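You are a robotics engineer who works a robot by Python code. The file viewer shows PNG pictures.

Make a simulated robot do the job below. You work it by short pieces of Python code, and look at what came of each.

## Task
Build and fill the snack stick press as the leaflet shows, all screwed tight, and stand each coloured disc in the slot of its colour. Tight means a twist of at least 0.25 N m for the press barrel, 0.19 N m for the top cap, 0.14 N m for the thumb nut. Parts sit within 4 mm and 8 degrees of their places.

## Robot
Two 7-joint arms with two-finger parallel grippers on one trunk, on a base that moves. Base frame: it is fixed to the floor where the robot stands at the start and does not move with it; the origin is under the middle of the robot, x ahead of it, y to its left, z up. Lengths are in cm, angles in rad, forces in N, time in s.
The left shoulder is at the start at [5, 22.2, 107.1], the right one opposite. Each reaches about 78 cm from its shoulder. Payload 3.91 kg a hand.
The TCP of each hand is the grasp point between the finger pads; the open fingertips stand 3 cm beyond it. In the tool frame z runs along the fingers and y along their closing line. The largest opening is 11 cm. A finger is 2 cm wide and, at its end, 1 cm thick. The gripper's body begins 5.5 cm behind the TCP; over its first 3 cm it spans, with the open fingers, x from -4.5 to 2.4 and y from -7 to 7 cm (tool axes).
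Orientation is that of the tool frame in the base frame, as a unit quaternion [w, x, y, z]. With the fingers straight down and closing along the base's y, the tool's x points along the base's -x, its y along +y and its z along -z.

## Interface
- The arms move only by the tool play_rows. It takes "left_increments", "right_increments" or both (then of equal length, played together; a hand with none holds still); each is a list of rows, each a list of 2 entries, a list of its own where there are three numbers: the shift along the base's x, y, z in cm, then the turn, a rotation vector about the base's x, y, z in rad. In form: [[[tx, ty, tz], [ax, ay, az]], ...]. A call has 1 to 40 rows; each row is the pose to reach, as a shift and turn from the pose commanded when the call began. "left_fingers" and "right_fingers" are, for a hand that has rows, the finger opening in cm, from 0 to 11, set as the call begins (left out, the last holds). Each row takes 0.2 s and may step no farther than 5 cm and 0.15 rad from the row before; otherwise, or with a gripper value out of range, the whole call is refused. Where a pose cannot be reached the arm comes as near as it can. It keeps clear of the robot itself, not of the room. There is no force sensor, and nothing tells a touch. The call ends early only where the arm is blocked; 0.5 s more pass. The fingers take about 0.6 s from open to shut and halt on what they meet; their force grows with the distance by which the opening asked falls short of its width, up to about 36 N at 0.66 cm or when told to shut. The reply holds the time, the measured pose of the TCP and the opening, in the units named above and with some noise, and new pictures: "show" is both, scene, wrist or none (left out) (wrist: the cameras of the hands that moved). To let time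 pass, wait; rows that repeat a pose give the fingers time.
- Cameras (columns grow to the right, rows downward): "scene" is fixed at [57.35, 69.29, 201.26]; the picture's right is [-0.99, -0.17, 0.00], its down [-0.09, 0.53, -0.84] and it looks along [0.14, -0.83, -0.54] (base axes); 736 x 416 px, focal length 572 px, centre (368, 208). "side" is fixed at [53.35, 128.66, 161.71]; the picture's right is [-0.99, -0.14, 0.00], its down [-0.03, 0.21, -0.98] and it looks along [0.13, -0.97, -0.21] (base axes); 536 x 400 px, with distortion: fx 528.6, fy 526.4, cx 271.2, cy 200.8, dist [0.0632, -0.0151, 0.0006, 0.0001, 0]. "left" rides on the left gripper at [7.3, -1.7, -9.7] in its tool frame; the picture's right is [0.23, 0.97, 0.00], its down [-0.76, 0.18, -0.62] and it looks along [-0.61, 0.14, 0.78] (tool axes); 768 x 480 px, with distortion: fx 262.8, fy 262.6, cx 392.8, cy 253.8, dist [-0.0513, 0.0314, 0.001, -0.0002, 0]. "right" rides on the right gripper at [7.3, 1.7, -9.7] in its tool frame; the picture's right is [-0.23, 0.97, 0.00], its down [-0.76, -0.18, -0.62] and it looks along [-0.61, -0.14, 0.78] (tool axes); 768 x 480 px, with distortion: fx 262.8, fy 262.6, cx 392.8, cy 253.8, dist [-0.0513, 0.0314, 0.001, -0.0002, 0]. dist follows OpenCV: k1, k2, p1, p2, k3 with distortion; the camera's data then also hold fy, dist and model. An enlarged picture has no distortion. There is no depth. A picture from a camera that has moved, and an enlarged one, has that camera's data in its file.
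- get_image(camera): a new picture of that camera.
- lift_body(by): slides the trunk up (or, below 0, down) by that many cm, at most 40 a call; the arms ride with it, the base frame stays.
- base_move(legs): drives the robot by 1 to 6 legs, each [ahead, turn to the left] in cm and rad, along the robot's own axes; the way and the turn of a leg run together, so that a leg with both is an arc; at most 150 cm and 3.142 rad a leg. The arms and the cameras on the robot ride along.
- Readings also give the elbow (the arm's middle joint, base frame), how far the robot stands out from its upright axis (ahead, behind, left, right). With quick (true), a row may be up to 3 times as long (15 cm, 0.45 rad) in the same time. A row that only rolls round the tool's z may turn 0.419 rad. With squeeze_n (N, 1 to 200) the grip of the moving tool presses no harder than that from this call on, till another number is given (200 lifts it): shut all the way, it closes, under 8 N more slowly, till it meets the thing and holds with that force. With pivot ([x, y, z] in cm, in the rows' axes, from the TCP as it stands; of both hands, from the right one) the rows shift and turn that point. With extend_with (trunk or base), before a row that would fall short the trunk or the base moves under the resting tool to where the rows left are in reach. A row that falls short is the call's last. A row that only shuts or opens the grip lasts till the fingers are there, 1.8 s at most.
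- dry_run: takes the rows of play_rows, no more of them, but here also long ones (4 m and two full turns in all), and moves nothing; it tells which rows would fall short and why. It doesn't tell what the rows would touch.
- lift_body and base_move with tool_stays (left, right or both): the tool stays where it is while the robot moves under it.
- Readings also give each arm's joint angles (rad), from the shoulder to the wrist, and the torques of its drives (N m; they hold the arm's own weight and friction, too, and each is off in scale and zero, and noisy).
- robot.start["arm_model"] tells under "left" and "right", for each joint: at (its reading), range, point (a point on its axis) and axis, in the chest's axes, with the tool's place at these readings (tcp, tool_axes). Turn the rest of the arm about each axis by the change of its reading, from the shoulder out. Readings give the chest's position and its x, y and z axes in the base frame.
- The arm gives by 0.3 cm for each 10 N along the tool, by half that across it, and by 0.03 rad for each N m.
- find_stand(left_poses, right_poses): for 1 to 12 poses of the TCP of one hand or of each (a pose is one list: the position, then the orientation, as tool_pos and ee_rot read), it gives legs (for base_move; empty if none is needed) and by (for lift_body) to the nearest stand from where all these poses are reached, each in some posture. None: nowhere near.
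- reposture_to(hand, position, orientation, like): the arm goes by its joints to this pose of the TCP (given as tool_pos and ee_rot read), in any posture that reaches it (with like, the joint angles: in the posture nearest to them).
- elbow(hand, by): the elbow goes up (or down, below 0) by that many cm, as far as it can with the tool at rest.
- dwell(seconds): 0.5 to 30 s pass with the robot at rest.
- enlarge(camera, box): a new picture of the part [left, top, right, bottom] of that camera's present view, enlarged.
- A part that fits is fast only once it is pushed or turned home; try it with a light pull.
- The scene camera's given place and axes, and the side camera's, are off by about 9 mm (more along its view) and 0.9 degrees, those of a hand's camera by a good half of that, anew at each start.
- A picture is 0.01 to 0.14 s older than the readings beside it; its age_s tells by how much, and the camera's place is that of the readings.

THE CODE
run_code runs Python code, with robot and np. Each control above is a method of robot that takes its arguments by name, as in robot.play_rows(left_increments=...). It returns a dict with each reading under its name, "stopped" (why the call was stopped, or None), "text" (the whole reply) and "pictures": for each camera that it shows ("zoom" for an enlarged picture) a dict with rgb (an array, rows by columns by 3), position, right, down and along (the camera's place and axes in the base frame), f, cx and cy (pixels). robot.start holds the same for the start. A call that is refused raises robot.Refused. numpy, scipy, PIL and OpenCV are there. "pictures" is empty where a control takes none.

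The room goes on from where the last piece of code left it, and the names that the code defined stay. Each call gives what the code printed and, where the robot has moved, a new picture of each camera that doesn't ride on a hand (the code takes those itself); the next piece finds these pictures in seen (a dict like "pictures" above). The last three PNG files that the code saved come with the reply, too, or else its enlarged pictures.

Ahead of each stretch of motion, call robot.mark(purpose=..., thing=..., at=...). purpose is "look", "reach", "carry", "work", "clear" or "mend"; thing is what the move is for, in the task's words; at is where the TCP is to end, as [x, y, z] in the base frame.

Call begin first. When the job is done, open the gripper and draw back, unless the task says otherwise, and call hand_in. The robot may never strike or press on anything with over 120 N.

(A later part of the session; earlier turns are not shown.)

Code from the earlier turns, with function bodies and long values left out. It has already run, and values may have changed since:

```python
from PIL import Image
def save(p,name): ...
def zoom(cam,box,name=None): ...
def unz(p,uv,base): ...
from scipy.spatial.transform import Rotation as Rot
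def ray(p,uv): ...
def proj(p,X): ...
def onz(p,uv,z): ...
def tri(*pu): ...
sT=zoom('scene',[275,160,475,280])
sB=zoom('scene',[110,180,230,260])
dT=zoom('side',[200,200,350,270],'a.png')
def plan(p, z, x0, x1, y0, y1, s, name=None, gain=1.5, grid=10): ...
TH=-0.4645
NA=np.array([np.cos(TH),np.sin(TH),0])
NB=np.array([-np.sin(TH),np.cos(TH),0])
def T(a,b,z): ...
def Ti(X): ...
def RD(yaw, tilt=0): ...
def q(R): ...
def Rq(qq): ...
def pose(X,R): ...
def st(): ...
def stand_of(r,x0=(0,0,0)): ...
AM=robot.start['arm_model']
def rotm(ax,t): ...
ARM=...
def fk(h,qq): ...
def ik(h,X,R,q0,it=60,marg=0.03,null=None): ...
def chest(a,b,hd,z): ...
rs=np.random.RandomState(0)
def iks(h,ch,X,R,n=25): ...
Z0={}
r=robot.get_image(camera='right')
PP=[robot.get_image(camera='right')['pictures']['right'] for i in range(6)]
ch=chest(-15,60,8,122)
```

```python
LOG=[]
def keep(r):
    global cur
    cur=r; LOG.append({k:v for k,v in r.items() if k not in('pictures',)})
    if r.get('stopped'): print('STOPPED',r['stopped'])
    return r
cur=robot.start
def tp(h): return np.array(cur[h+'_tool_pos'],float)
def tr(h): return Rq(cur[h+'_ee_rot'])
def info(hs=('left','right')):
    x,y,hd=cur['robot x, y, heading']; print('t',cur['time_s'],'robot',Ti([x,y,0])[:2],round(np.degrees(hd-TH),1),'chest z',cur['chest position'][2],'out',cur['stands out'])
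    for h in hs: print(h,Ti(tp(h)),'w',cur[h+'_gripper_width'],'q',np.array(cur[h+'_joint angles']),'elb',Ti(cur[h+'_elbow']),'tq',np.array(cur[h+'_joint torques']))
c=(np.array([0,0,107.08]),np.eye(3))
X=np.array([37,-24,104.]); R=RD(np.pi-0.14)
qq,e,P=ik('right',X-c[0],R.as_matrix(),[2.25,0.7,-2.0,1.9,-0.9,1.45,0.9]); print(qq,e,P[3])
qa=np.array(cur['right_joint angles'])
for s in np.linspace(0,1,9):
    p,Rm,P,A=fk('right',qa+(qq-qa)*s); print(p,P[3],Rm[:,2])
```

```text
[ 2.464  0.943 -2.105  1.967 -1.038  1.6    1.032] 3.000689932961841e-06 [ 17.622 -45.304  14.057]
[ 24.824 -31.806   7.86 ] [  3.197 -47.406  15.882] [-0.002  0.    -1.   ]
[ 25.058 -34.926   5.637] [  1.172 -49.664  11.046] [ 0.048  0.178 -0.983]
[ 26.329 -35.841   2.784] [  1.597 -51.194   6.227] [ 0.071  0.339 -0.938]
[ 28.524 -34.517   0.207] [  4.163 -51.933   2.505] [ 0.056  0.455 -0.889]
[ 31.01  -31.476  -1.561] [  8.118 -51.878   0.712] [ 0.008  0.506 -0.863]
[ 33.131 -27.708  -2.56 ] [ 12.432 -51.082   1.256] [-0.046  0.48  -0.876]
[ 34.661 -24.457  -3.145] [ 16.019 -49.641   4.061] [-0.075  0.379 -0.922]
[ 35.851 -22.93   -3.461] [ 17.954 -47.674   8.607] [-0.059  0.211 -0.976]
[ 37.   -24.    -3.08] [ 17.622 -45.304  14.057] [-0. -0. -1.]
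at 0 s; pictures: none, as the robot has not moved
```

```python
def sweep(h,Xl,Rl,q0,n=14,ds=0.15):
    qq,e,P=ik(h,Xl,Rl,q0); res=[]
    for sg in (1,-1):
        q1=qq.copy(); prev=None; part=[]
        for k in range(n):
            p,Rm,P,A=fk(h,q1); J=np.vstack([np.cross(A,p-P).T/30,A.T]); v=np.linalg.svd(J)[2][-1]
            v=v*(sg*np.sign(v[2]) if prev is None else np.sign(v@prev)); prev=v
            q2,e,P=ik(h,Xl,Rl,q1+ds*v)
            if e>1e-3 or np.linalg.norm(q2-q1)<ds/2: break
            q1=q2; part.append((q1,P[3]))
        res=(part[::-1]+[(qq,fk(h,qq)[2][3])]) if sg==1 else res+part
    return res
for X in ([40,-18,-4],[42,-20,-2]):
    print(X)
    for qq,E in sweep('right',np.array(X,float),R.as_matrix(),[2.25,0.7,-2.0,1.9,-0.9,1.45,0.9]): print('  ',qq,E)
```

```text
[40, -18, -4]
   [ 1.68   0.757 -1.194  1.856 -1.353  1.977  1.299] [ 27.7   -41.301   3.226]
   [ 1.728  0.769 -1.257  1.856 -1.329  1.94   1.29 ] [ 27.326 -41.558   4.172]
   [ 1.808  0.785 -1.359  1.856 -1.291  1.881  1.273] [ 26.71  -41.868   5.695]
   [ 1.89   0.794 -1.463  1.856 -1.253  1.823  1.255] [ 26.087 -42.051   7.2  ]
   [ 1.972  0.797 -1.566  1.856 -1.215  1.767  1.235] [ 25.455 -42.115   8.693]
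   [ 2.054  0.794 -1.67   1.856 -1.176  1.712  1.213] [ 24.812 -42.061  10.178]
   [ 2.135  0.786 -1.773  1.856 -1.136  1.658  1.188] [ 24.156 -41.889  11.661]
   [ 2.215  0.771 -1.875  1.855 -1.094  1.603  1.162] [ 23.483 -41.593  13.147]
   [ 2.293  0.75  -1.976  1.855 -1.05   1.549  1.132] [ 22.794 -41.167  14.636]
   [ 2.368  0.723 -2.074  1.855 -1.002  1.494  1.099] [ 22.087 -40.599  16.126]
   [ 2.44   0.689 -2.171  1.855 -0.951  1.44   1.062] [ 21.365 -39.882  17.608]
   [ 2.507  0.65  -2.264  1.855 -0.896  1.386  1.021] [ 20.632 -39.005  19.07 ]
   [ 2.568  0.604 -2.353  1.855 -0.836  1.333  0.974] [ 19.898 -37.966  20.492]
   [ 2.625  0.553 -2.438  1.855 -0.772  1.281  0.923] [ 19.171 -36.766  21.849]
   [ 2.675  0.498 -2.518  1.855 -0.702  1.232  0.867] [ 18.465 -35.415  23.117]
[42, -20, -2]
   [ 1.776  0.774 -1.27   1.742 -1.333  1.977  1.18 ] [ 27.023 -41.658   5.191]
   [ 1.827  0.784 -1.339  1.742 -1.306  1.939  1.169] [ 26.596 -41.858   6.146]
   [ 1.906  0.794 -1.444  1.742 -1.264  1.883  1.152] [ 25.952 -42.056   7.574]
   [ 1.986  0.798 -1.55   1.742 -1.223  1.829  1.132] [ 25.305 -42.136   8.992]
   [ 2.065  0.796 -1.655  1.742 -1.181  1.776  1.111] [ 24.654 -42.102  10.404]
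   [ 2.144  0.789 -1.76   1.742 -1.139  1.723  1.088] [ 23.996 -41.951  11.817]
   [ 2.221  0.775 -1.865  1.742 -1.094  1.67   1.062] [ 23.329 -41.681  13.233]
   [ 2.297  0.755 -1.968  1.742 -1.048  1.618  1.033] [ 22.652 -41.285  14.654]
   [ 2.37   0.73  -2.069  1.742 -0.999  1.565  1.001] [ 21.966 -40.752  16.078]
   [ 2.439  0.698 -2.168  1.742 -0.946  1.513  0.966] [ 21.272 -40.075  17.499]
   [ 2.504  0.659 -2.264  1.742 -0.89   1.461  0.926] [ 20.576 -39.243  18.905]
   [ 2.564  0.615 -2.357  1.742 -0.829  1.41   0.881] [ 19.886 -38.251  20.278]
   [ 2.619  0.566 -2.446  1.742 -0.764  1.361  0.832] [ 19.211 -37.1    21.597]
   [ 2.667  0.512 -2.531  1.742 -0.694  1.314  0.778] [ 18.563 -35.796  22.837]
at 0 s; pictures: none, as the robot has not moved
```

```python
robot.mark(purpose='reach',thing='wooden base of the press',at=[float(v) for v in T(71.6,74.9,102.8)])
keep(robot.reposture_to(hand='right',position=[40,-18,103.1],orientation=q(R),like=[2.568,0.604,-2.353,1.855,-0.836,1.333,0.974])); info()
keep(robot.lift_body(by=15)); info()
x,y,hd=cur['robot x, y, heading']; G=T(-15,60,0); d=G[:2]-[x,y]; ang=np.arctan2(d[1],d[0]); print(ang,np.linalg.norm(d))
keep(robot.base_move(legs=[[0,float(ang-hd)],[float(np.linalg.norm(d)-24),0]])); info()
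```

```text
t 5.4 robot [-89.167  64.757] 26.4 chest z 107.09 out [49.8, 29.3, 29.3, 45.9]
left [-62.91   74.345 124.46 ] w 11.01 q [ 2.429  0.054 -1.342  1.244 -0.763  2.004 -1.658] elb [-77.543  95.02  129.95 ] tq [ 8.06  3.91  3.68 -2.88 -0.04  0.08  0.1 ]
right [-45.521  66.65  103.15 ] w 11.01 q [ 2.531  0.635 -2.295  1.855 -0.874  1.367  1.004] elb [-53.565  39.332 126.94 ] tq [ 9.34 -2.49  5.04 -3.28 -0.08  0.02 -0.03]
t 7.8 robot [-89.167  64.757] 26.4 chest z 121.84 out [49.8, 29.3, 29.3, 45.7]
left [-62.848  74.331 139.32 ] w 11.01 q [ 2.426  0.051 -1.332  1.236 -0.768  2.014 -1.655] elb [-77.726  95.275 144.7  ] tq [ 8.64  3.05  3.93 -2.74 -0.04  0.13  0.01]
right [-45.36   66.663 118.06 ] w 11.01 q [ 2.543  0.627 -2.311  1.854 -0.862  1.361  0.991] elb [-53.963  39.479 141.38 ] tq [ 9.49 -1.86  4.98 -3.66  0.08  0.06 -0.02]
-0.5285455627439997 74.3193821401754
t 12.3 robot [-39.452  61.592] -3.8 chest z 121.92 out [49.7, 29.3, 29.3, 45.7]
left [-11.976  56.737 139.42 ] w 11.01 q [ 2.426  0.049 -1.33   1.232 -0.77   2.018 -1.656] elb [-13.965  81.69  144.92 ] tq [ 8.28  3.9   3.3  -2.48 -0.12  0.    0.06]
right [ -0.635  41.403 118.12 ] w 11.01 q [ 2.545  0.625 -2.309  1.852 -0.86   1.363  1.   ] elb [-21.552  21.962 141.84 ] tq [ 9.33 -1.91  4.78 -3.21 -0.06 -0.19  0.04]
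at 12 s; pictures: scene, side
```

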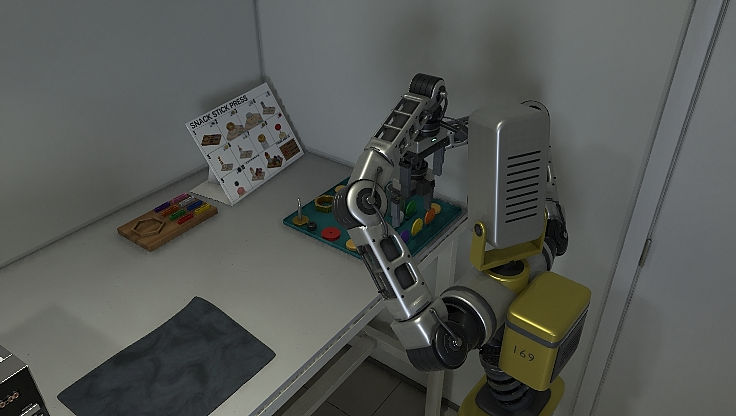

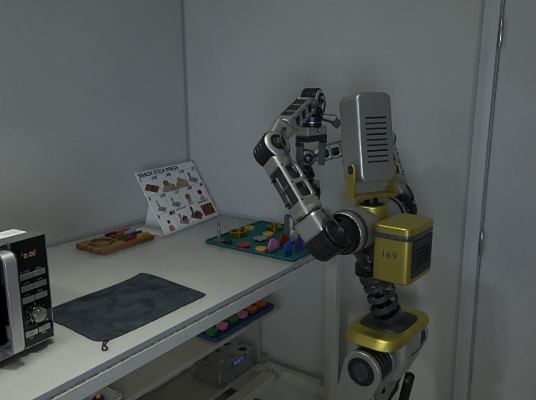

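```python
pw=zoom('side',[290,240,490,400],'a.png'); ps=zoom('scene',[400,320,600,416],'b.png')
pr=robot.get_image(camera='right')['pictures']['right']; save(pr,'c.png')
x,y,hd=cur['robot x, y, heading']
for z in (80,85,90,95,100): print(z,proj(pw,[[x,y,z],[x+10*np.cos(hd),y+10*np.sin(hd),z]]).ravel())
```

```text
80 [224.027 280.76  154.975 257.267]
85 [225.647 244.122 156.103 221.783]
90 [227.289 207.002 157.245 185.848]
95 [228.952 169.391 158.402 149.456]
100 [230.638 131.279 159.573 112.596]
at 12 s; pictures: a.png, b.png, c.png
```

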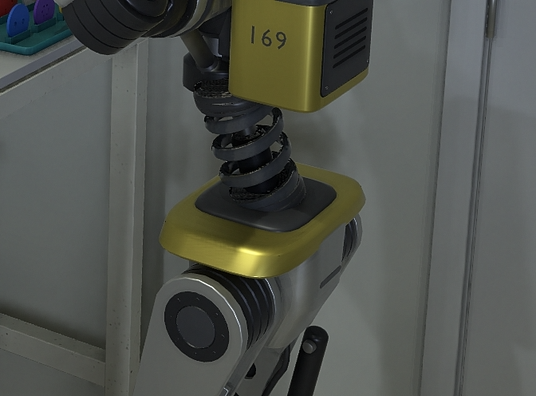

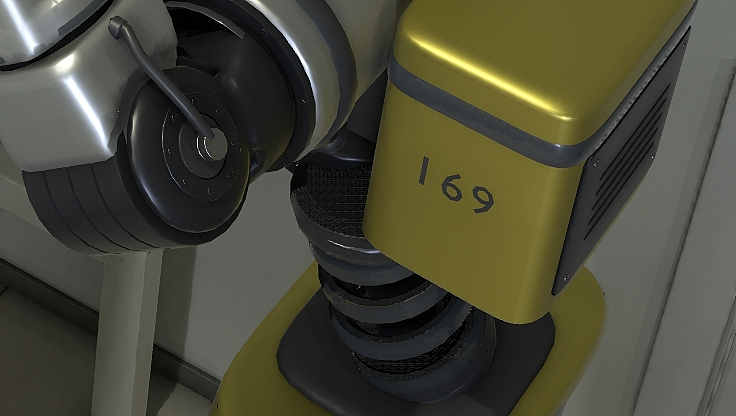

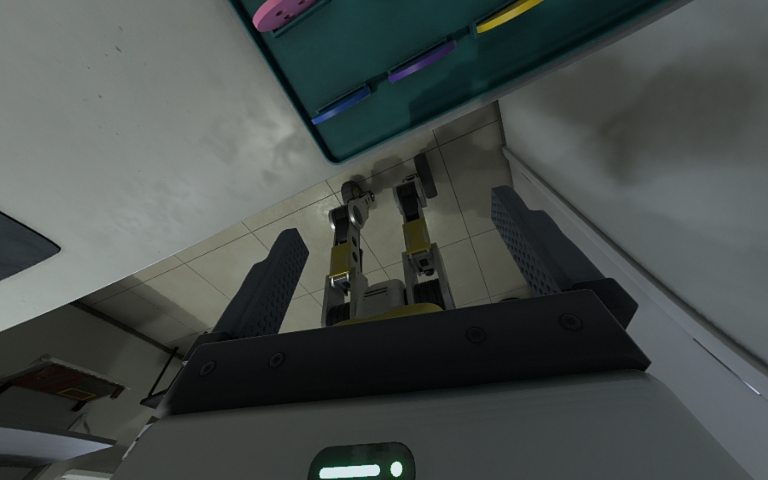

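```python
Rc=Rot.from_rotvec([0,0,hd]).as_matrix()
for z in (84,87):
  for u in [(161,245),(175,207),(255,278),(290,268),(365,197),(345,176)]: print(z,u,Rc.T@(onz(pw,u,z)-[x,y,0]))
for u in [(2,329),(200,236),(330,177),(500,96),(685,3)]: print('edge',Ti(onz(pr,u,97)))
print('tray corner',Ti(onz(pr,(335,163),98)))
for u in [(499,102),(503,148)]: print('wall',Ti(onz(pr,u,0)))
for u in [(352,183),(420,155)]: print('wheel',Rc.T@(onz(pr,u,6)-[x,y,0]))
p=zoom('side',[180,240,380,400],'a.png')
pl=robot.get_image(camera='left')['pictures']['left']; save(pl,'b.png')
```

```text
84 (161, 245) [ 7.196  3.476 84.   ]
84 (175, 207) [11.284 -7.189 84.   ]
84 (255, 278) [-5.988  3.862 84.   ]
84 (290, 268) [-8.214 -1.038 84.   ]
84 (365, 197) [ -7.575 -25.991  84.   ]
84 (345, 176) [ -2.651 -30.88   84.   ]
87 (161, 245) [ 4.256  8.669 87.   ]
87 (175, 207) [ 8.187 -1.584 87.   ]
87 (255, 278) [-8.418  9.04  87.   ]
87 (290, 268) [-10.559   4.33   87.   ]
87 (365, 197) [ -9.944 -19.66   87.   ]
87 (345, 176) [ -5.21 -24.36  87.  ]
edge [ -1.681 121.505  97.   ]
edge [-1.31  72.442 97.   ]
edge [-1.915 50.449 97.   ]
edge [-1.84  29.786 97.   ]
edge [-1.877 14.883 97.   ]
tray corner [-0.476 48.612 98.   ]
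wall [-29.225   4.018   0.   ]
wall [-49.588   6.125   0.   ]
wheel [ 5.296 17.116  6.   ]
wheel [  6.313 -18.066   6.   ]
at 12 s; pictures: a.png, b.png
```

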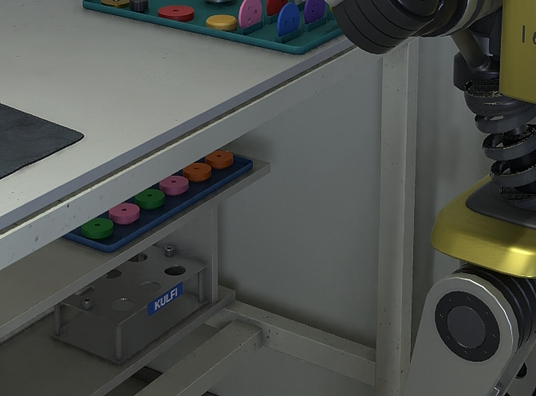

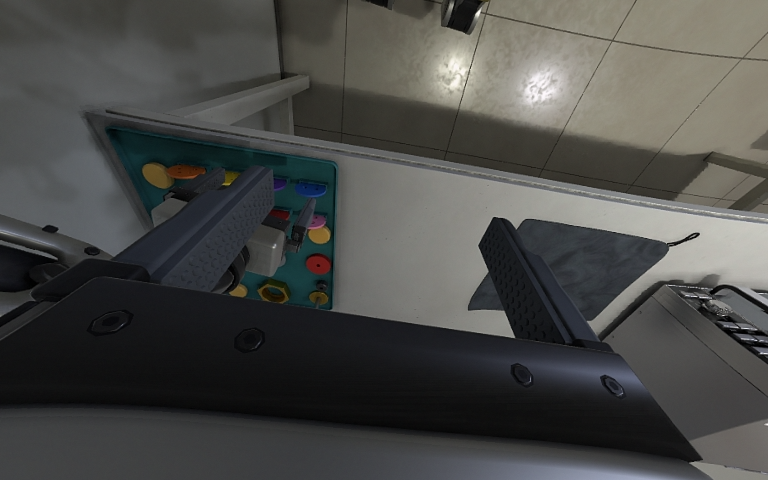

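```python
print('tray corner',Ti(tri((pr,(334,164)),(pl,(337,161)))[0]), tri((pr,(334,164)),(pl,(337,161)))[1])
print('left: edge',[Ti(onz(pl,u,97)) for u in [(110,109),(400,148),(700,205)]])
print('wall foot',[Ti(onz(pl,u,0)) for u in [(278,5),(285,70)]], 'table right edge',[Ti(onz(pl,u,97)) for u in [(84,113),(120,180)]])
for nm,u,z in [('red',(318,264),99),('hex',(273,292),99.7),('p4',(157,175),98.8)]: print(nm,Ti(onz(pl,u,z)))
x,y,hd=cur['robot x, y, heading']
keep(robot.base_move(legs=[[21.5,0],[0,float(TH+np.radians(-45)-hd)]])); info()
```

```text
tray corner [-0.443 48.032 99.322] [0.35, 0.35]
left: edge [array([-2.423,  7.407, 97.   ]), array([-4.367, 59.344, 97.   ]), array([ -3.533, 127.357,  97.   ])]
wall foot [array([-25.469,   5.576,   0.   ]), array([-3.239,  6.332,  0.   ])] table right edge [array([-0.823,  2.865, 97.   ]), array([11.608,  2.428, 97.   ])]
red [26.537 43.943 99.   ]
hex [38.354 31.654 99.7  ]
p4 [ 8.131 11.914 98.8  ]
STOPPED stopped in leg 2: the robot was blocked (the scanner: something stands in the base's way); the commanded pose is now the measured one
t 19.6 robot [-18.199  60.363] -32.2 chest z 121.88 out [49.7, 29.3, 29.3, 45.7]
left [  3.546  42.904 139.43 ] w 11.01 q [ 2.426  0.049 -1.33   1.234 -0.77   2.016 -1.655] elb [ 13.61   66.123 144.74 ] tq [ 8.12  3.73  3.44 -2.36 -0.02  0.04  0.04]
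right [  6.173  23.976 117.99 ] w 11.01 q [ 2.543  0.625 -2.309  1.854 -0.86   1.361  1.   ] elb [-21.66   17.177 141.91 ] tq [ 8.95 -2.14  4.75 -3.25  0.02 -0.07  0.02]
at 20 s; pictures: scene, side
```

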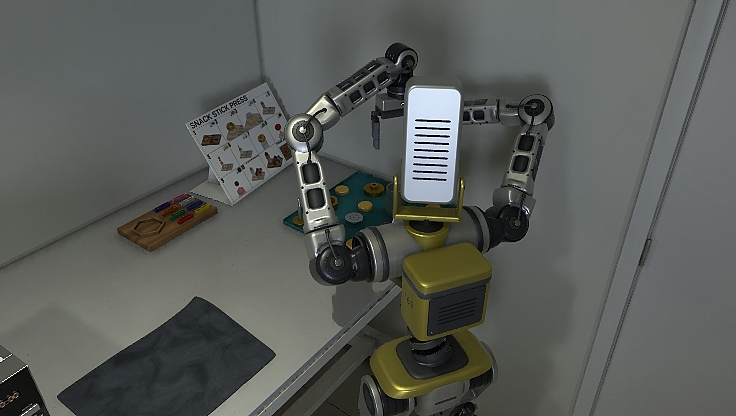

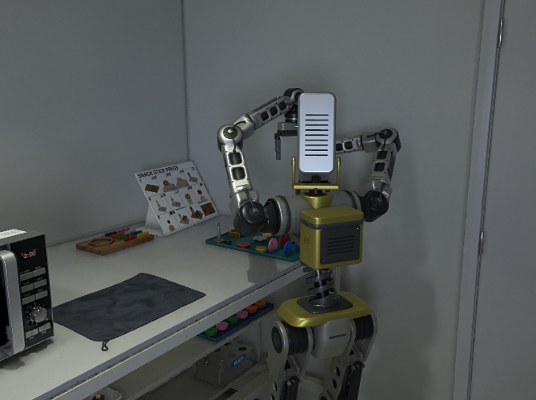

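```python
pw=zoom('side',[220,240,400,375],'a.png')
pr2=robot.get_image(camera='right')['pictures']['right']; save(pr2,'b.png')
pl2=robot.get_image(camera='left')['pictures']['left']; save(pl2,'c.png')
```

```text
at 20 s; pictures: a.png, b.png, c.png
```

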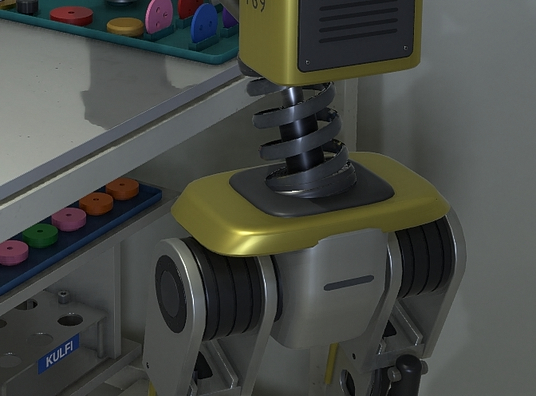

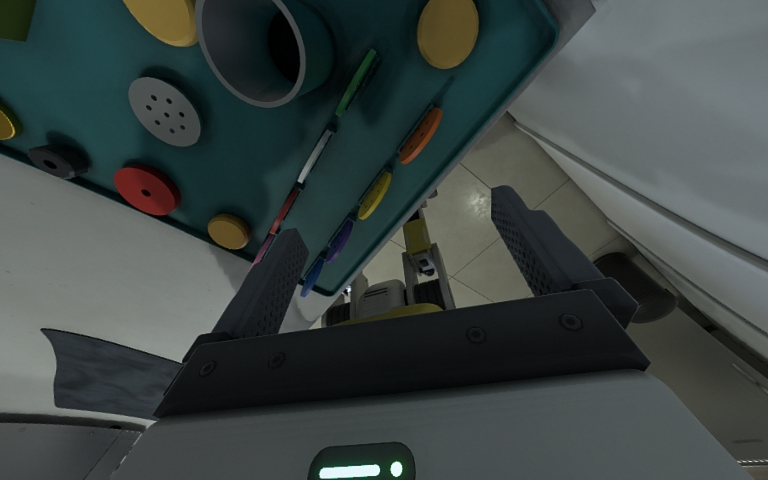

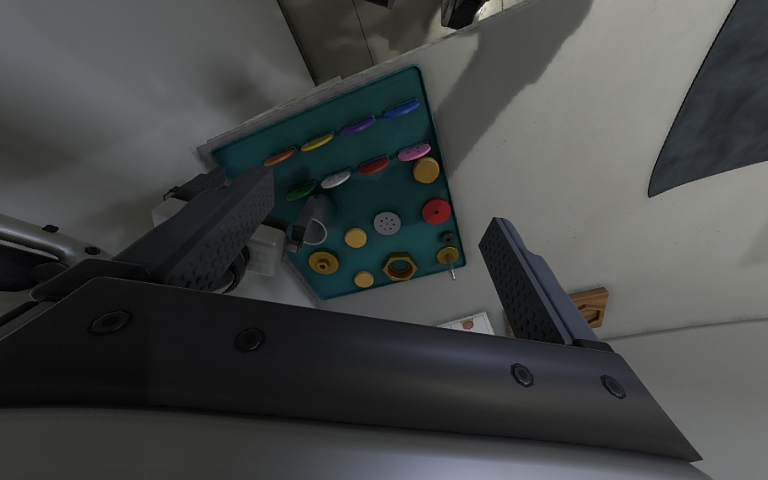

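```python
obs={'red':[(pl,(318,264)),(pl2,(437,213)),(pr2,(146,193))],'die':[(pl2,(387,223)),(pr2,(165,112))],'thumb':[(pl2,(448,238.5)),(pr2,(50.5,163))],'p1':[(pl,(319,236)),(pl2,(426,170.5)),(pr2,(228,233))]}
fx={'red':((215,251),(154,230)),'thumb':((148,220),(99,214)),'die':((295,198),(215,208)),'p1':((296,287),(219,244))}
for k,v in obs.items():
    X,e=tri(*v); Xf=tri((sT,fx[k][0]),(dT,fx[k][1]))[0]; print(k,Ti(X),e,'fixed',Ti(Xf),Ti(X)-Ti(Xf), proj(sT,X)-fx[k][0],proj(dT,X)-fx[k][1])
pz=zoom('left',[540,270,640,340],'a.png')
pz2=zoom('left',[340,180,500,300],'b.png')
pz3=zoom('right',[0,40,260,260],'c.png')
```

```text
red [ 25.269  44.69  100.736] [0.45, 0.41, 0.11] fixed [26.631 41.619 98.935] [-1.362  3.071  1.802] [[-3.663  5.584]] [[-13.016  -7.587]]
die [ 24.693  34.277 100.588] [0.23, 0.23] fixed [26.225 30.373 98.843] [-1.532  3.904  1.745] [[-5.901  9.351]] [[-14.592  -5.153]]
thumb [ 32.483  45.923 101.155] [0.13, 0.13] fixed [33.906 42.408 99.795] [-1.423  3.515  1.361] [[-7.856 11.456]] [[-15.491  -3.062]]
p1 [ 16.182  44.915 100.779] [0.31, 0.48, 0.21] fixed [17.565 41.564 98.855] [-1.383  3.351  1.925] [[-4.652  6.757]] [[-12.894  -7.687]]
at 20 s; pictures: a.png, b.png, c.png
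```

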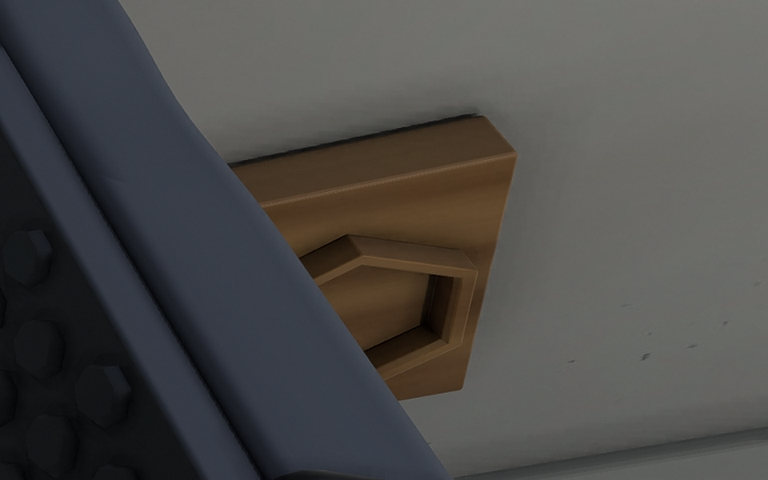

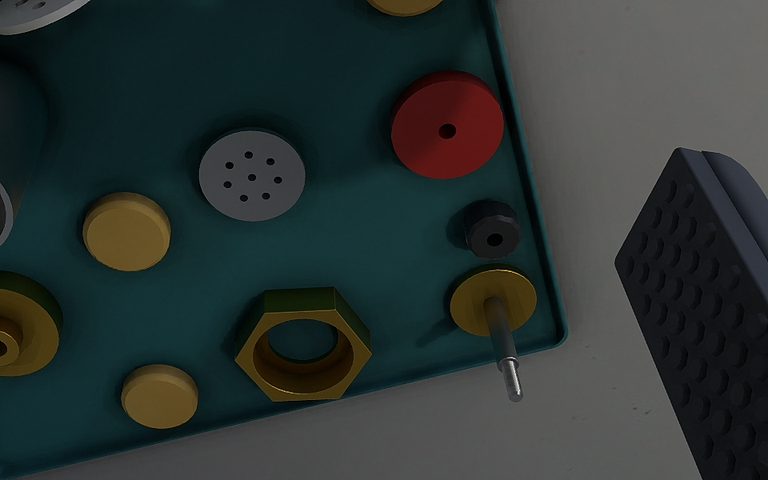

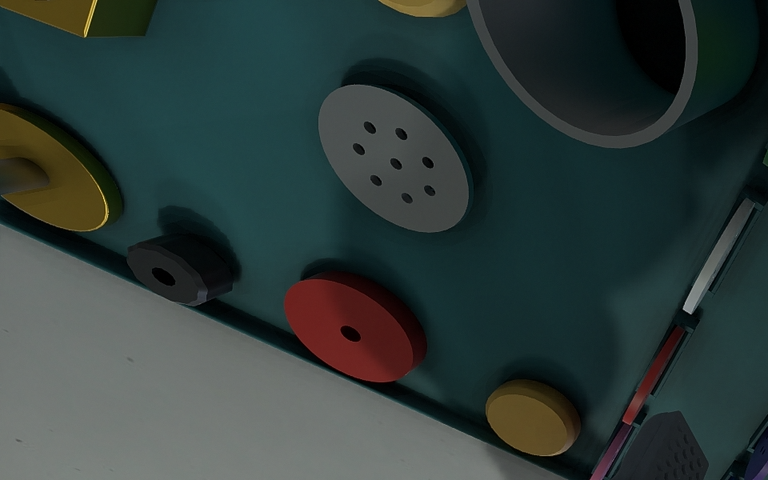

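```python
for u,z in [((515,154),101.45),((462,389),101.45),((477,270),102.5),((362,256),102.5),((462,345),102.5)]: print(u,Ti(onz(pz,u,z)))
# hand state: [a,b,z, cam azimuth (table frame, rad; where the camera sits), tilt_a, tilt_b (finger lean toward +a,+b)]
def RS(s):
    tv=-s[4]*NB+s[5]*NA
    return Rot.from_rotvec(tv)*RD(TH+s[3]-np.pi)
def state(h,X=None,R=None,near=None):
    X=tp(h) if X is None else X; R=tr(h) if R is None else R
    z=R.as_matrix()[:,2]; ax=np.cross([0,0,-1],z); n=np.linalg.norm(ax); tv=ax/max(n,1e-12)*np.arctan2(n,-z[2])
    xx=(Rot.from_rotvec(-tv)*R).as_matrix()[:,0]; az=np.arctan2(xx@NB,xx@NA)
    if near is not None: az=near+(az-near+np.pi)%(2*np.pi)-np.pi
    return np.r_[Ti(X),az,-tv@NB,tv@NA]
CMD={}
def sync(h,near=None):
    CMD[h]=state(h,near=near if near is not None else (CMD[h][3] if h in CMD else 0))
def mkpath(s0,wps,v=3.5,w=0.135,blend=3.0,n=None,ease=True):
    P=[np.array(s0,float)]+[np.array(x,float) for x in wps]
    # round the corners
    pts=[P[0]]
    for i in range(1,len(P)-1):
        l0=np.linalg.norm((P[i]-P[i-1])[:3]);l1=np.linalg.norm((P[i+1]-P[i])[:3])
        A=P[i]+(P[i-1]-P[i])*min(0.5,blend/max(l0,1e-6));B=P[i]+(P[i+1]-P[i])*min(0.5,blend/max(l1,1e-6))
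        for t in np.linspace(0,1,12): pts.append((1-t)**2*A+2*t*(1-t)*P[i]+t*t*B)
    pts.append(P[-1]); D=[pts[0]]
    for A,B in zip(pts[:-1],pts[1:]):
        for t in np.linspace(0,1,9)[1:]: D.append(A+(B-A)*t)
    D=np.array(D); d=np.diff(D,axis=0); Rs=[RS(s) for s in D]
    dr=np.array([(b*a.inv()).magnitude() for a,b in zip(Rs[:-1],Rs[1:])])
    c=np.r_[0,np.cumsum(np.maximum(np.linalg.norm(d[:,:3],axis=1)/v,dr/w)+1e-9)]
    L=c[-1]
    if ease and L>1.5:
        N=int(np.ceil(L+1.2)) if n is None else n
        wt=np.ones(N); wt[0]=0.55; wt[-1]=0.35
        if N>3: wt[-2]=0.8
        if L/wt.sum()>1.05 and n is None: N+=1; wt=np.r_[wt[:1],1,wt[1:]]
    else:
        N=max(1,int(np.ceil(L))) if n is None else n; wt=np.ones(N)
    u=np.cumsum(wt)/wt.sum()*L
    return np.stack([np.interp(u,c,D[:,k]) for k in range(6)],1)
def incs(s0,path):
    X0=T(*s0[:3]);R0_=RS(s0); out=[]; prev=np.zeros(3)
    for s in path:
        rv=(RS(s)*R0_.inv()).as_rotvec(); n=np.linalg.norm(rv)
        if n>1e-6:
            alt=rv*(1-2*np.pi/n)
            if np.linalg.norm(alt-prev)<np.linalg.norm(rv-prev): rv=alt
        prev=rv; out.append([[round(float(x),4) for x in T(*s[:3])-X0],[round(float(x),5) for x in rv]])
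    return out
def dry(h,wps,s0=None,**k):
    path=mkpath(CMD[h],wps,**k); r=robot.dry_run(**{h+'_increments':incs(CMD[h],path)}); print(len(path),'rows:',r['text']); return path
def play(h,path,fingers=None,show=None,**kw):
    a={h+'_increments':incs(CMD[h],path)}
    if fingers is not None: a[h+'_fingers']=float(fingers)
    if show: a['show']=show
    r=keep(robot.play_rows(**a,**kw))
    if r.get('stopped'): print(r['text']); sync(h,path[-1][3])
    else: CMD[h]=np.array(path[-1])
    m=state(h,near=CMD[h][3]); print(h,'at',m,'err',m-CMD[h],'w',cur[h+'_gripper_width'],'elb',Ti(cur[h+'_elbow']),'q',np.array(cur[h+'_joint angles']))
    return r
def go(h,wps,fingers=None,show=None,kw={},**k):
    return play(h,mkpath(CMD[h],wps,**k),fingers,show,**kw)
sync('left',-np.pi-0.5); sync('right',0); print(CMD)
tau=0.9
pre=[62,79.2,112,-0.07,tau,-0.06]; gr=[68.6,78.8,104.3,-0.07,tau,-0.06]
dry('left',[[35,72,128,-1.6,0.4,0],pre,gr],blend=15);
```

```text
(515, 154) [ 63.474  83.368 101.45 ]
(462, 389) [ 79.611  83.685 101.45 ]
(477, 270) [ 69.126  82.217 102.5  ]
(362, 256) [ 66.653  77.693 102.5  ]
(462, 345) [ 74.366  82.377 102.5  ]
{'left': array([  3.546,  42.904, 139.43 ,  -3.701,   0.   ,   0.   ]), 'right': array([  6.173,  23.976, 117.99 ,  -0.705,   0.   ,   0.002])}
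32 rows: every row is in reach
at 20 s; pictures: scene, side
```

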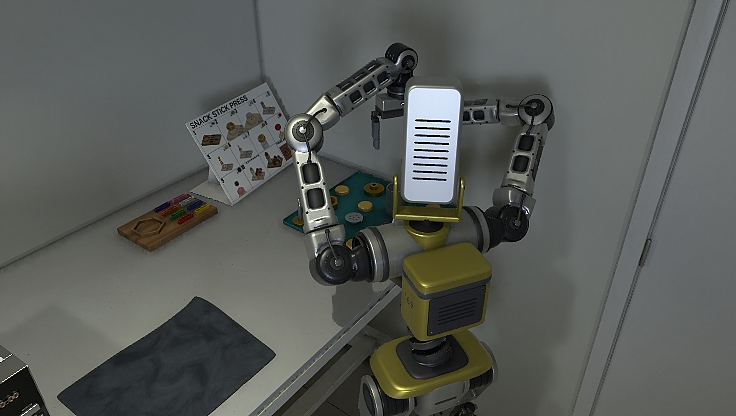

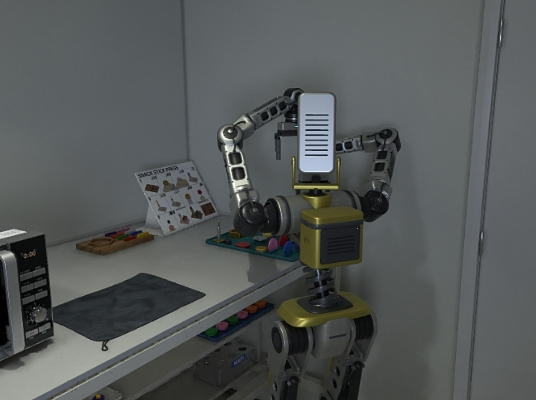

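```python
tau=0.82
pre=[64,78.3,111,-0.03,tau,-0.02]; gr=[69.2,78,104.3,-0.03,tau,-0.02]
dry('left',[[35,70,128,-1.6,0.4,0],pre,gr],blend=15)
robot.mark(purpose='reach',thing='wooden base of the press',at=[float(v) for v in T(*gr[:3])])
r=go('left',[[35,70,128,-1.6,0.4,0],pre],blend=15,fingers=10.6,show='wrist'); pl3=r['pictures']['left']; save(pl3,'a.png'); info()
```

```text
31 rows: every row is in reach
left at [ 64.015  78.214 110.97   -0.027   0.822  -0.02 ] err [ 0.015 -0.086 -0.03   0.003  0.002  0.   ] w 10.6 elb [ 24.019  90.689 126.29 ] q [ 1.934  1.091 -2.098  1.082 -1.829  0.771  0.703]
t 26.1 robot [-18.199  60.363] -32.2 chest z 121.67 out [65.8, 29.3, 65.6, 45.7]
left [ 64.015  78.214 110.97 ] w 10.6 q [ 1.934  1.091 -2.098  1.082 -1.829  0.771  0.703] elb [ 24.019  90.689 126.29 ] tq [11.16 -4.55  5.25 -0.62 -0.45 -0.54  0.11]
right [  6.173  23.976 117.99 ] w 11.01 q [ 2.546  0.625 -2.307  1.85  -0.859  1.367  1.   ] elb [-21.79   17.213 141.72 ] tq [ 8.79 -2.11  4.75 -3.46  0.02 -0.06  0.  ]
at 26 s; pictures: scene, side, a.png
```

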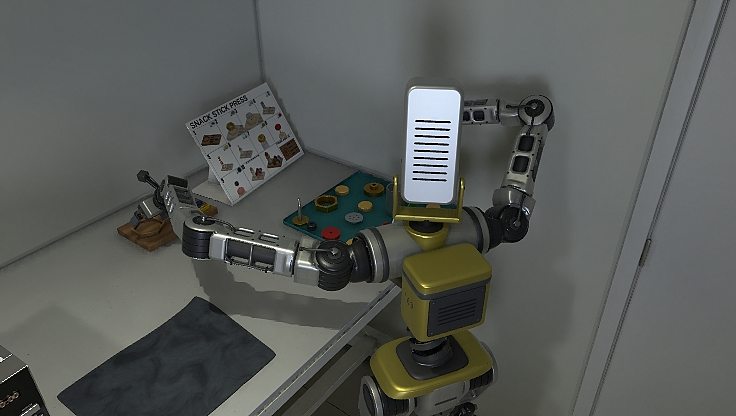

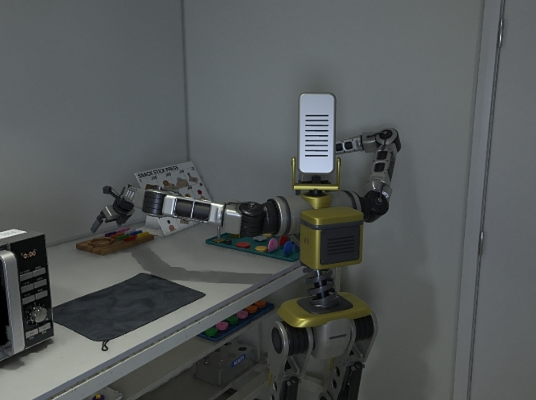

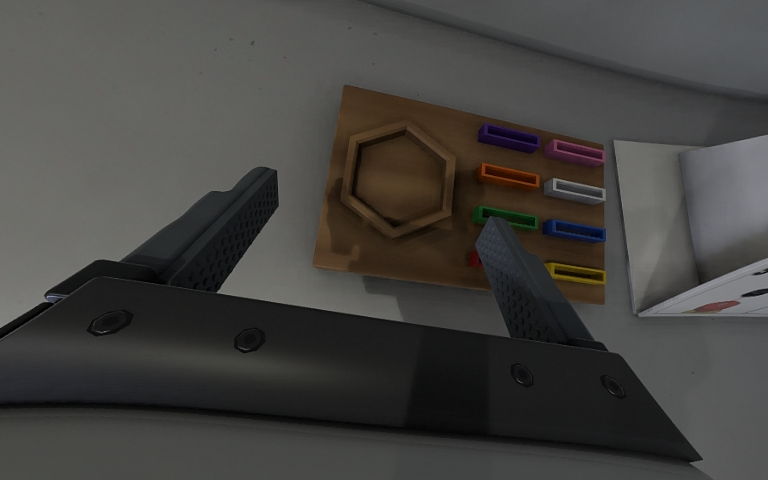

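```python
def gam(p,name,g=0.7):
    Image.fromarray((255*(np.asarray(p['rgb'])/255.)**g).astype(np.uint8)).save(name)
zl3=zoom('left',[290,100,520,290]); gam(zl3,'a.png')
zl3b=zoom('left',[440,110,660,320]); gam(zl3b,'b.png')
zl3c=zoom('left',[160,140,320,260]); gam(zl3c,'c.png')
```

```text
at 26 s; pictures: a.png, b.png, c.png
```

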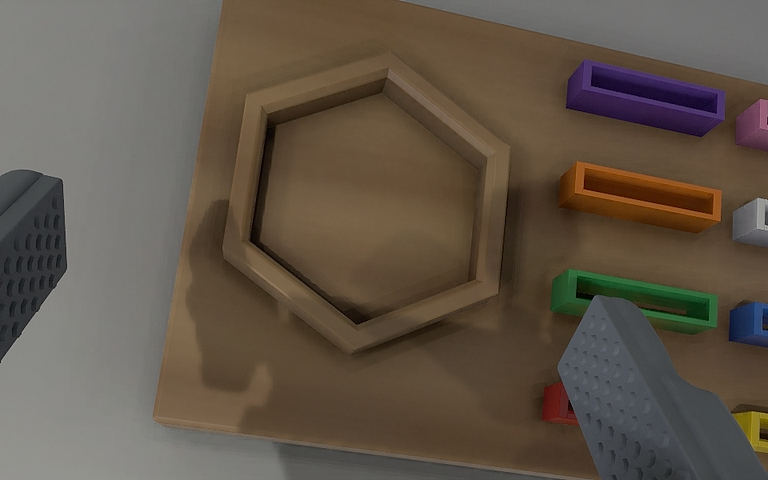

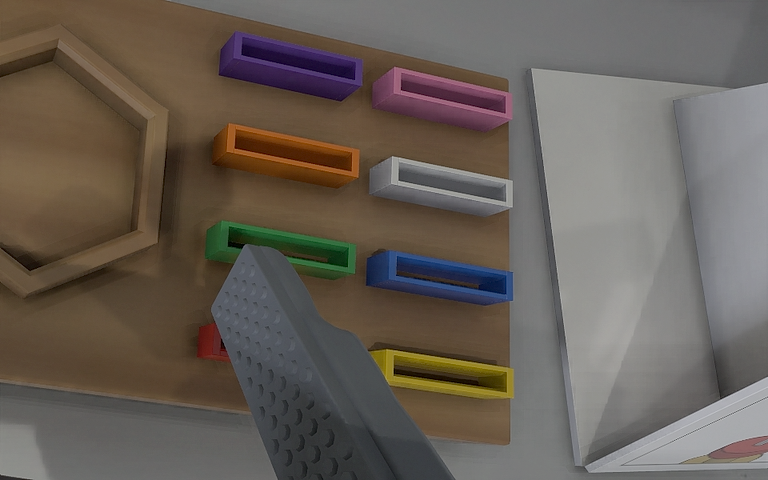

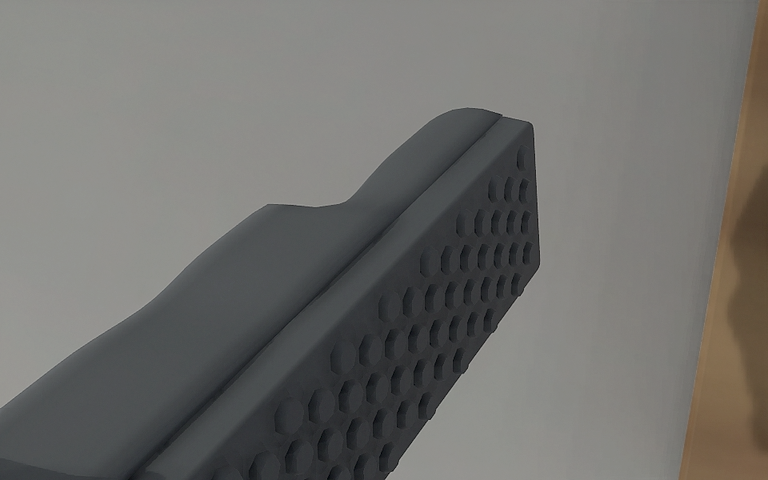

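```python
Rt=tr('left').as_matrix(); Xt=tp('left'); w=cur['left_gripper_width']/2
for p,u,Xl in [(zl3c,(533,123),(1,-w,3)),(zl3c,(540,266),(-1,-w,3)),(zl3b,(247,243),(1,w,3)),(zl3b,(211,312),(-1,w,3))]:
    o,d=ray(p,u); o=Rt.T@(o-Xt); d=Rt.T@d; print(Xl,o+d*(3-o[2])/d[2])
print('corner tri',*[ (Ti(X),e) for X,e in [tri((pz,(515,154)),(zl3,(154,417))),tri((pz,(462,389)),(pl3,(345,85.5))),tri((pz,(477,270)),(zl3,(224,243))),tri((pz,(462,345)),(zl3,(247,95))),tri((pz,(362,256)),(zl3,(355,343)))]],sep='\n')
for z in (101.0,101.5,102):
    c=[Ti(onz(zl3,(154,417),z)),Ti(onz(pl3,(345,85.5),z)),Ti(onz(zl3b,(510,79),z)),Ti(onz(zl3b,(510,444),z))]
    print(z,np.array(c)[:,:2].ravel(),[round(np.linalg.norm(c[i]-c[i-1]),2) for i in range(4)])
hx=np.array([Ti(onz(zl3,u,102.5)) for u in [(247,95),(389,52),(510,146),(499,291),(355,343),(224,243)]]); print(hx,hx.mean(0))
print('leaflet',Ti(onz(zl3b,(530,69),98.9)),Ti(onz(zl3b,(578,466),98.9)))
```

```text
(1, -5.3, 3) [ 1.256 -6.145  3.   ]
(-1, -5.3, 3) [-0.796 -6.138  3.   ]
(1, 5.3, 3) [1.256 5.379 3.   ]
(-1, 5.3, 3) [-0.924  5.398  3.   ]
corner tri
(array([ 63.36 ,  83.1  , 101.569]), [0.18, 0.18])
(array([ 79.28 ,  83.211, 101.852]), [0.32, 0.32])
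(array([ 68.955,  81.828, 102.727]), [0.27, 0.27])
(array([ 73.922,  81.865, 102.93 ]), [0.28, 0.28])
(array([ 66.408,  77.286, 102.828]), [0.28, 0.28])
101.0 [63.48  83.02  80.269 83.114 80.835 55.2   63.673 55.257] [np.float64(27.76), np.float64(16.79), np.float64(27.92), np.float64(17.16)]
101.5 [63.442 82.948 79.847 83.04  80.4   55.764 63.63  55.821] [np.float64(27.13), np.float64(16.4), np.float64(27.28), np.float64(16.77)]
102 [63.404 82.875 79.424 82.965 79.964 56.329 63.588 56.384] [np.float64(26.49), np.float64(16.02), np.float64(26.64), np.float64(16.38)]
[[ 74.385  81.683 102.5  ]
 [ 77.118  77.155 102.5  ]
 [ 74.601  72.442 102.5  ]
 [ 69.258  72.332 102.5  ]
 [ 66.65   77.005 102.5  ]
 [ 69.184  81.618 102.5  ]] [ 71.866  77.039 102.5  ]
leaflet [83.524 51.604 98.9  ] [63.271 49.124 98.9  ]
at 26 s; pictures: none, as the robot has not moved
```

```python
r=go('left',[[68.6,76.7,106.4,0.008,tau,0.006]],show='wrist'); pl4=r['pictures']['left']; save(pl4,'a.png')
zl4=zoom('left',[260,110,540,330]); gam(zl4,'b.png')
```

```text
left at [ 68.555  76.541 106.42    0.003   0.821   0.005] err [-0.045 -0.159  0.02  -0.005  0.001 -0.001] w 10.6 elb [ 26.932  83.334 123.23 ] q [ 1.679  0.85  -2.016  0.642 -1.616  0.656  0.524]
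at 27 s; pictures: scene, side, a.png, b.png
```

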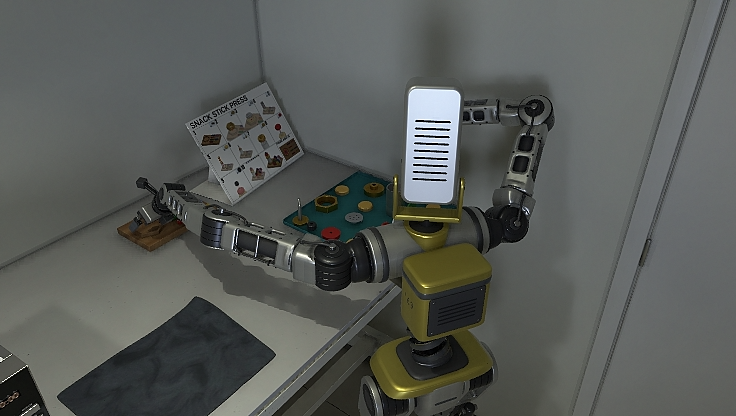

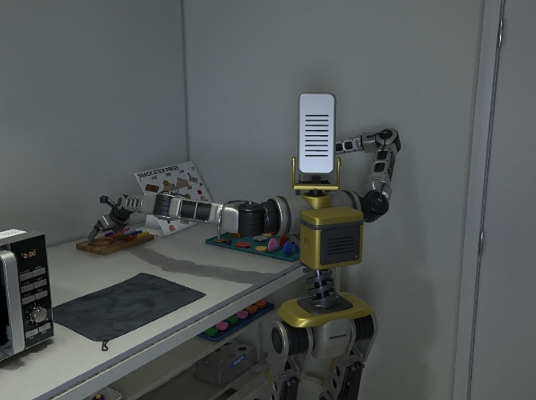

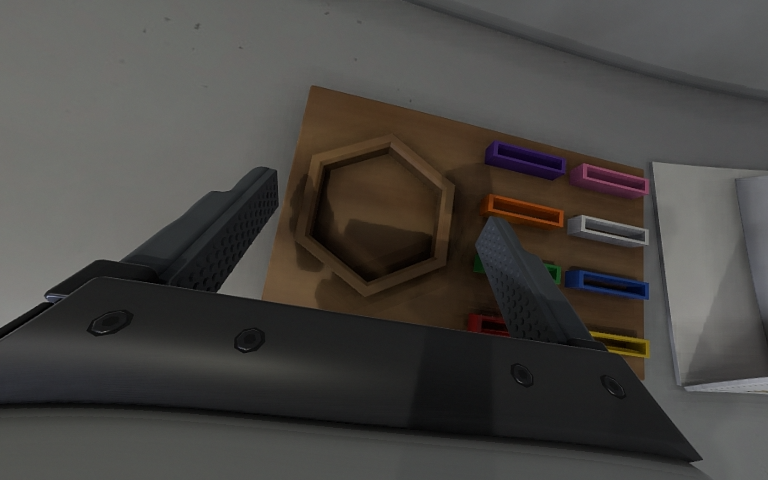

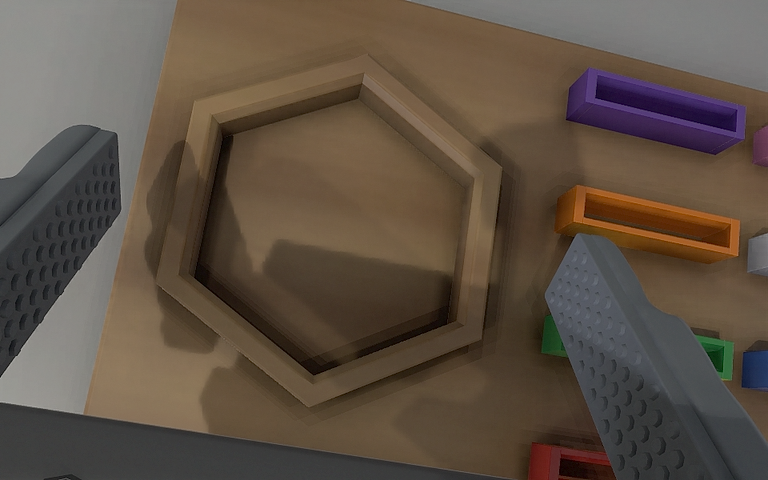

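```python
for a,b in [((247,95),(194,100)),((389,52),(367,54)),((510,146),(502,167)),((499,291),(482,341)),((224,243),(158,284)),((585,61),(591,70)),((724,91),(744,105)),((577,162),(577,186)),((721,191),(739,220)),((383,93),(360,98)),((275,124),(232,136))]:
    X,e=tri((zl3,a),(zl4,b)); print(Ti(X),e)
print(Ti(tri((pl3,(345,85.5)),(pl4,(311,85)))[0]))
```

```text
[ 73.82   81.607 103.437] [0.01, 0.01]
[ 76.802  77.192 102.891] [0.02, 0.02]
[ 73.667  72.956 103.993] [0.03, 0.03]
[ 68.627  72.957 104.231] [0.02, 0.02]
[ 68.659  81.447 103.834] [0.07, 0.07]
[ 76.826  70.922 104.645] [0.02, 0.02]
[ 77.779  65.058 103.637] [0.0, 0.0]
[ 73.637  70.6   103.956] [0.0, 0.0]
[ 73.848  65.1   103.748] [0.0, 0.0]
[ 75.804  77.113 102.091] [0.01, 0.01]
[ 73.414  80.588 102.712] [0.05, 0.05]
[ 78.897  82.876 102.665]
at 27 s; pictures: none, as the robot has not moved
```

```python
gr=[69.1,76.88,104.4,0.008,tau,0.006]
r=go('left',[gr],fingers=9.9,n=3,show='wrist'); save(r['pictures']['left'],'a.png')
r=play('left',[CMD['left']],fingers=0,show='wrist',squeeze_n=30); save(r['pictures']['left'],'b.png'); info()
zoom('side',[70,190,160,260],'c.png');
```

```text
left at [ 69.002  76.698 104.37    0.002   0.822   0.005] err [-0.098 -0.182 -0.03  -0.006  0.002 -0.001] w 9.89 elb [ 27.103  82.279 121.67 ] q [ 1.609  0.815 -1.983  0.555 -1.567  0.62   0.464]
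left at [ 69.025  76.765 104.35    0.011   0.821   0.013] err [-0.075 -0.115 -0.05   0.003  0.001  0.007] w 8.76 elb [ 27.107  82.181 121.77 ] q [ 1.613  0.815 -1.99   0.562 -1.578  0.621  0.485]
t 29.0 robot [-18.19   60.367] -32.2 chest z 121.67 out [70.4, 29.3, 66.2, 45.7]
left [ 69.025  76.765 104.35 ] w 8.76 q [ 1.613  0.815 -1.99   0.562 -1.578  0.621  0.485] elb [ 27.107  82.181 121.77 ] tq [14.07  0.2   2.95 -1.26 -0.24 -0.69  0.04]
right [  6.182  23.98  117.99 ] w 11.01 q [ 2.546  0.625 -2.307  1.85  -0.859  1.367  1.   ] elb [-21.79   17.213 141.72 ] tq [ 9.04 -1.75  4.87 -3.34  0.03 -0.06  0.  ]
at 29 s; pictures: scene, side, a.png, b.png, c.png
```

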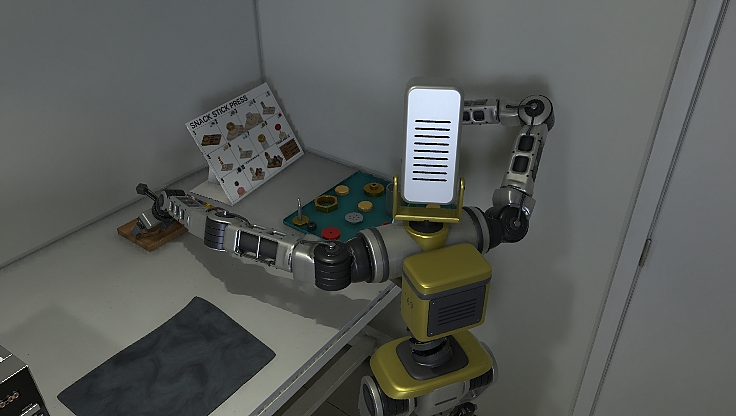

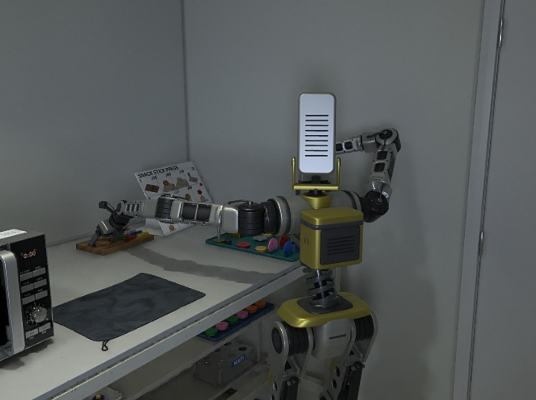

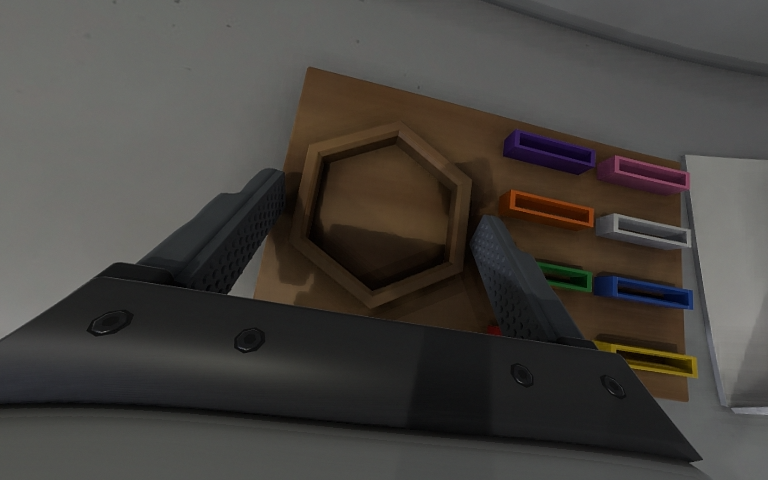

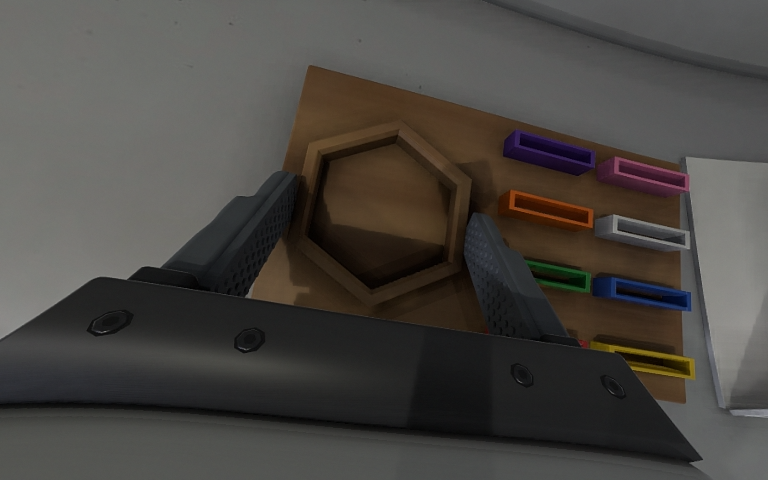

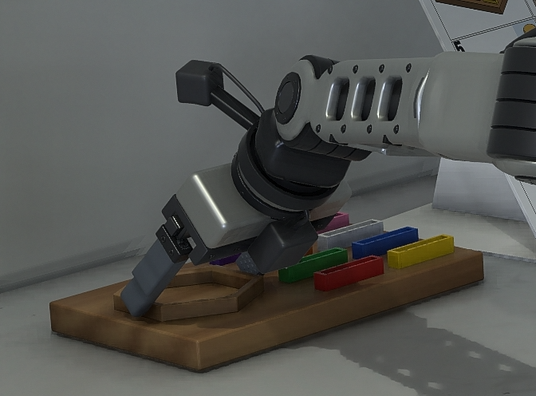

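```python
robot.mark(purpose='carry',thing='wooden base of the press',at=[float(v) for v in T(18.7,73.7,104.4)])
s=CMD['left'].copy(); s[0]-=1.2
r=go('left',[s],n=2,show='wrist'); save(r['pictures']['left'],'a.png'); info(['left'])
```

```text
left at [ 67.978  76.822 104.32    0.017   0.825   0.016] err [ 0.078 -0.058 -0.08   0.009  0.005  0.01 ] w 8.76 elb [ 26.949  84.283 122.76 ] q [ 1.663  0.876 -2.047  0.709 -1.681  0.618  0.634]
t 30.0 robot [-18.199  60.363] -32.2 chest z 121.67 out [69.6, 29.3, 65.8, 45.7]
left [ 67.978  76.822 104.32 ] w 8.76 q [ 1.663  0.876 -2.047  0.709 -1.681  0.618  0.634] elb [ 26.949  84.283 122.76 ] tq [12.7  -0.76  3.46 -0.73 -0.02  0.08 -0.12]
at 30 s; pictures: scene, side, a.png
```

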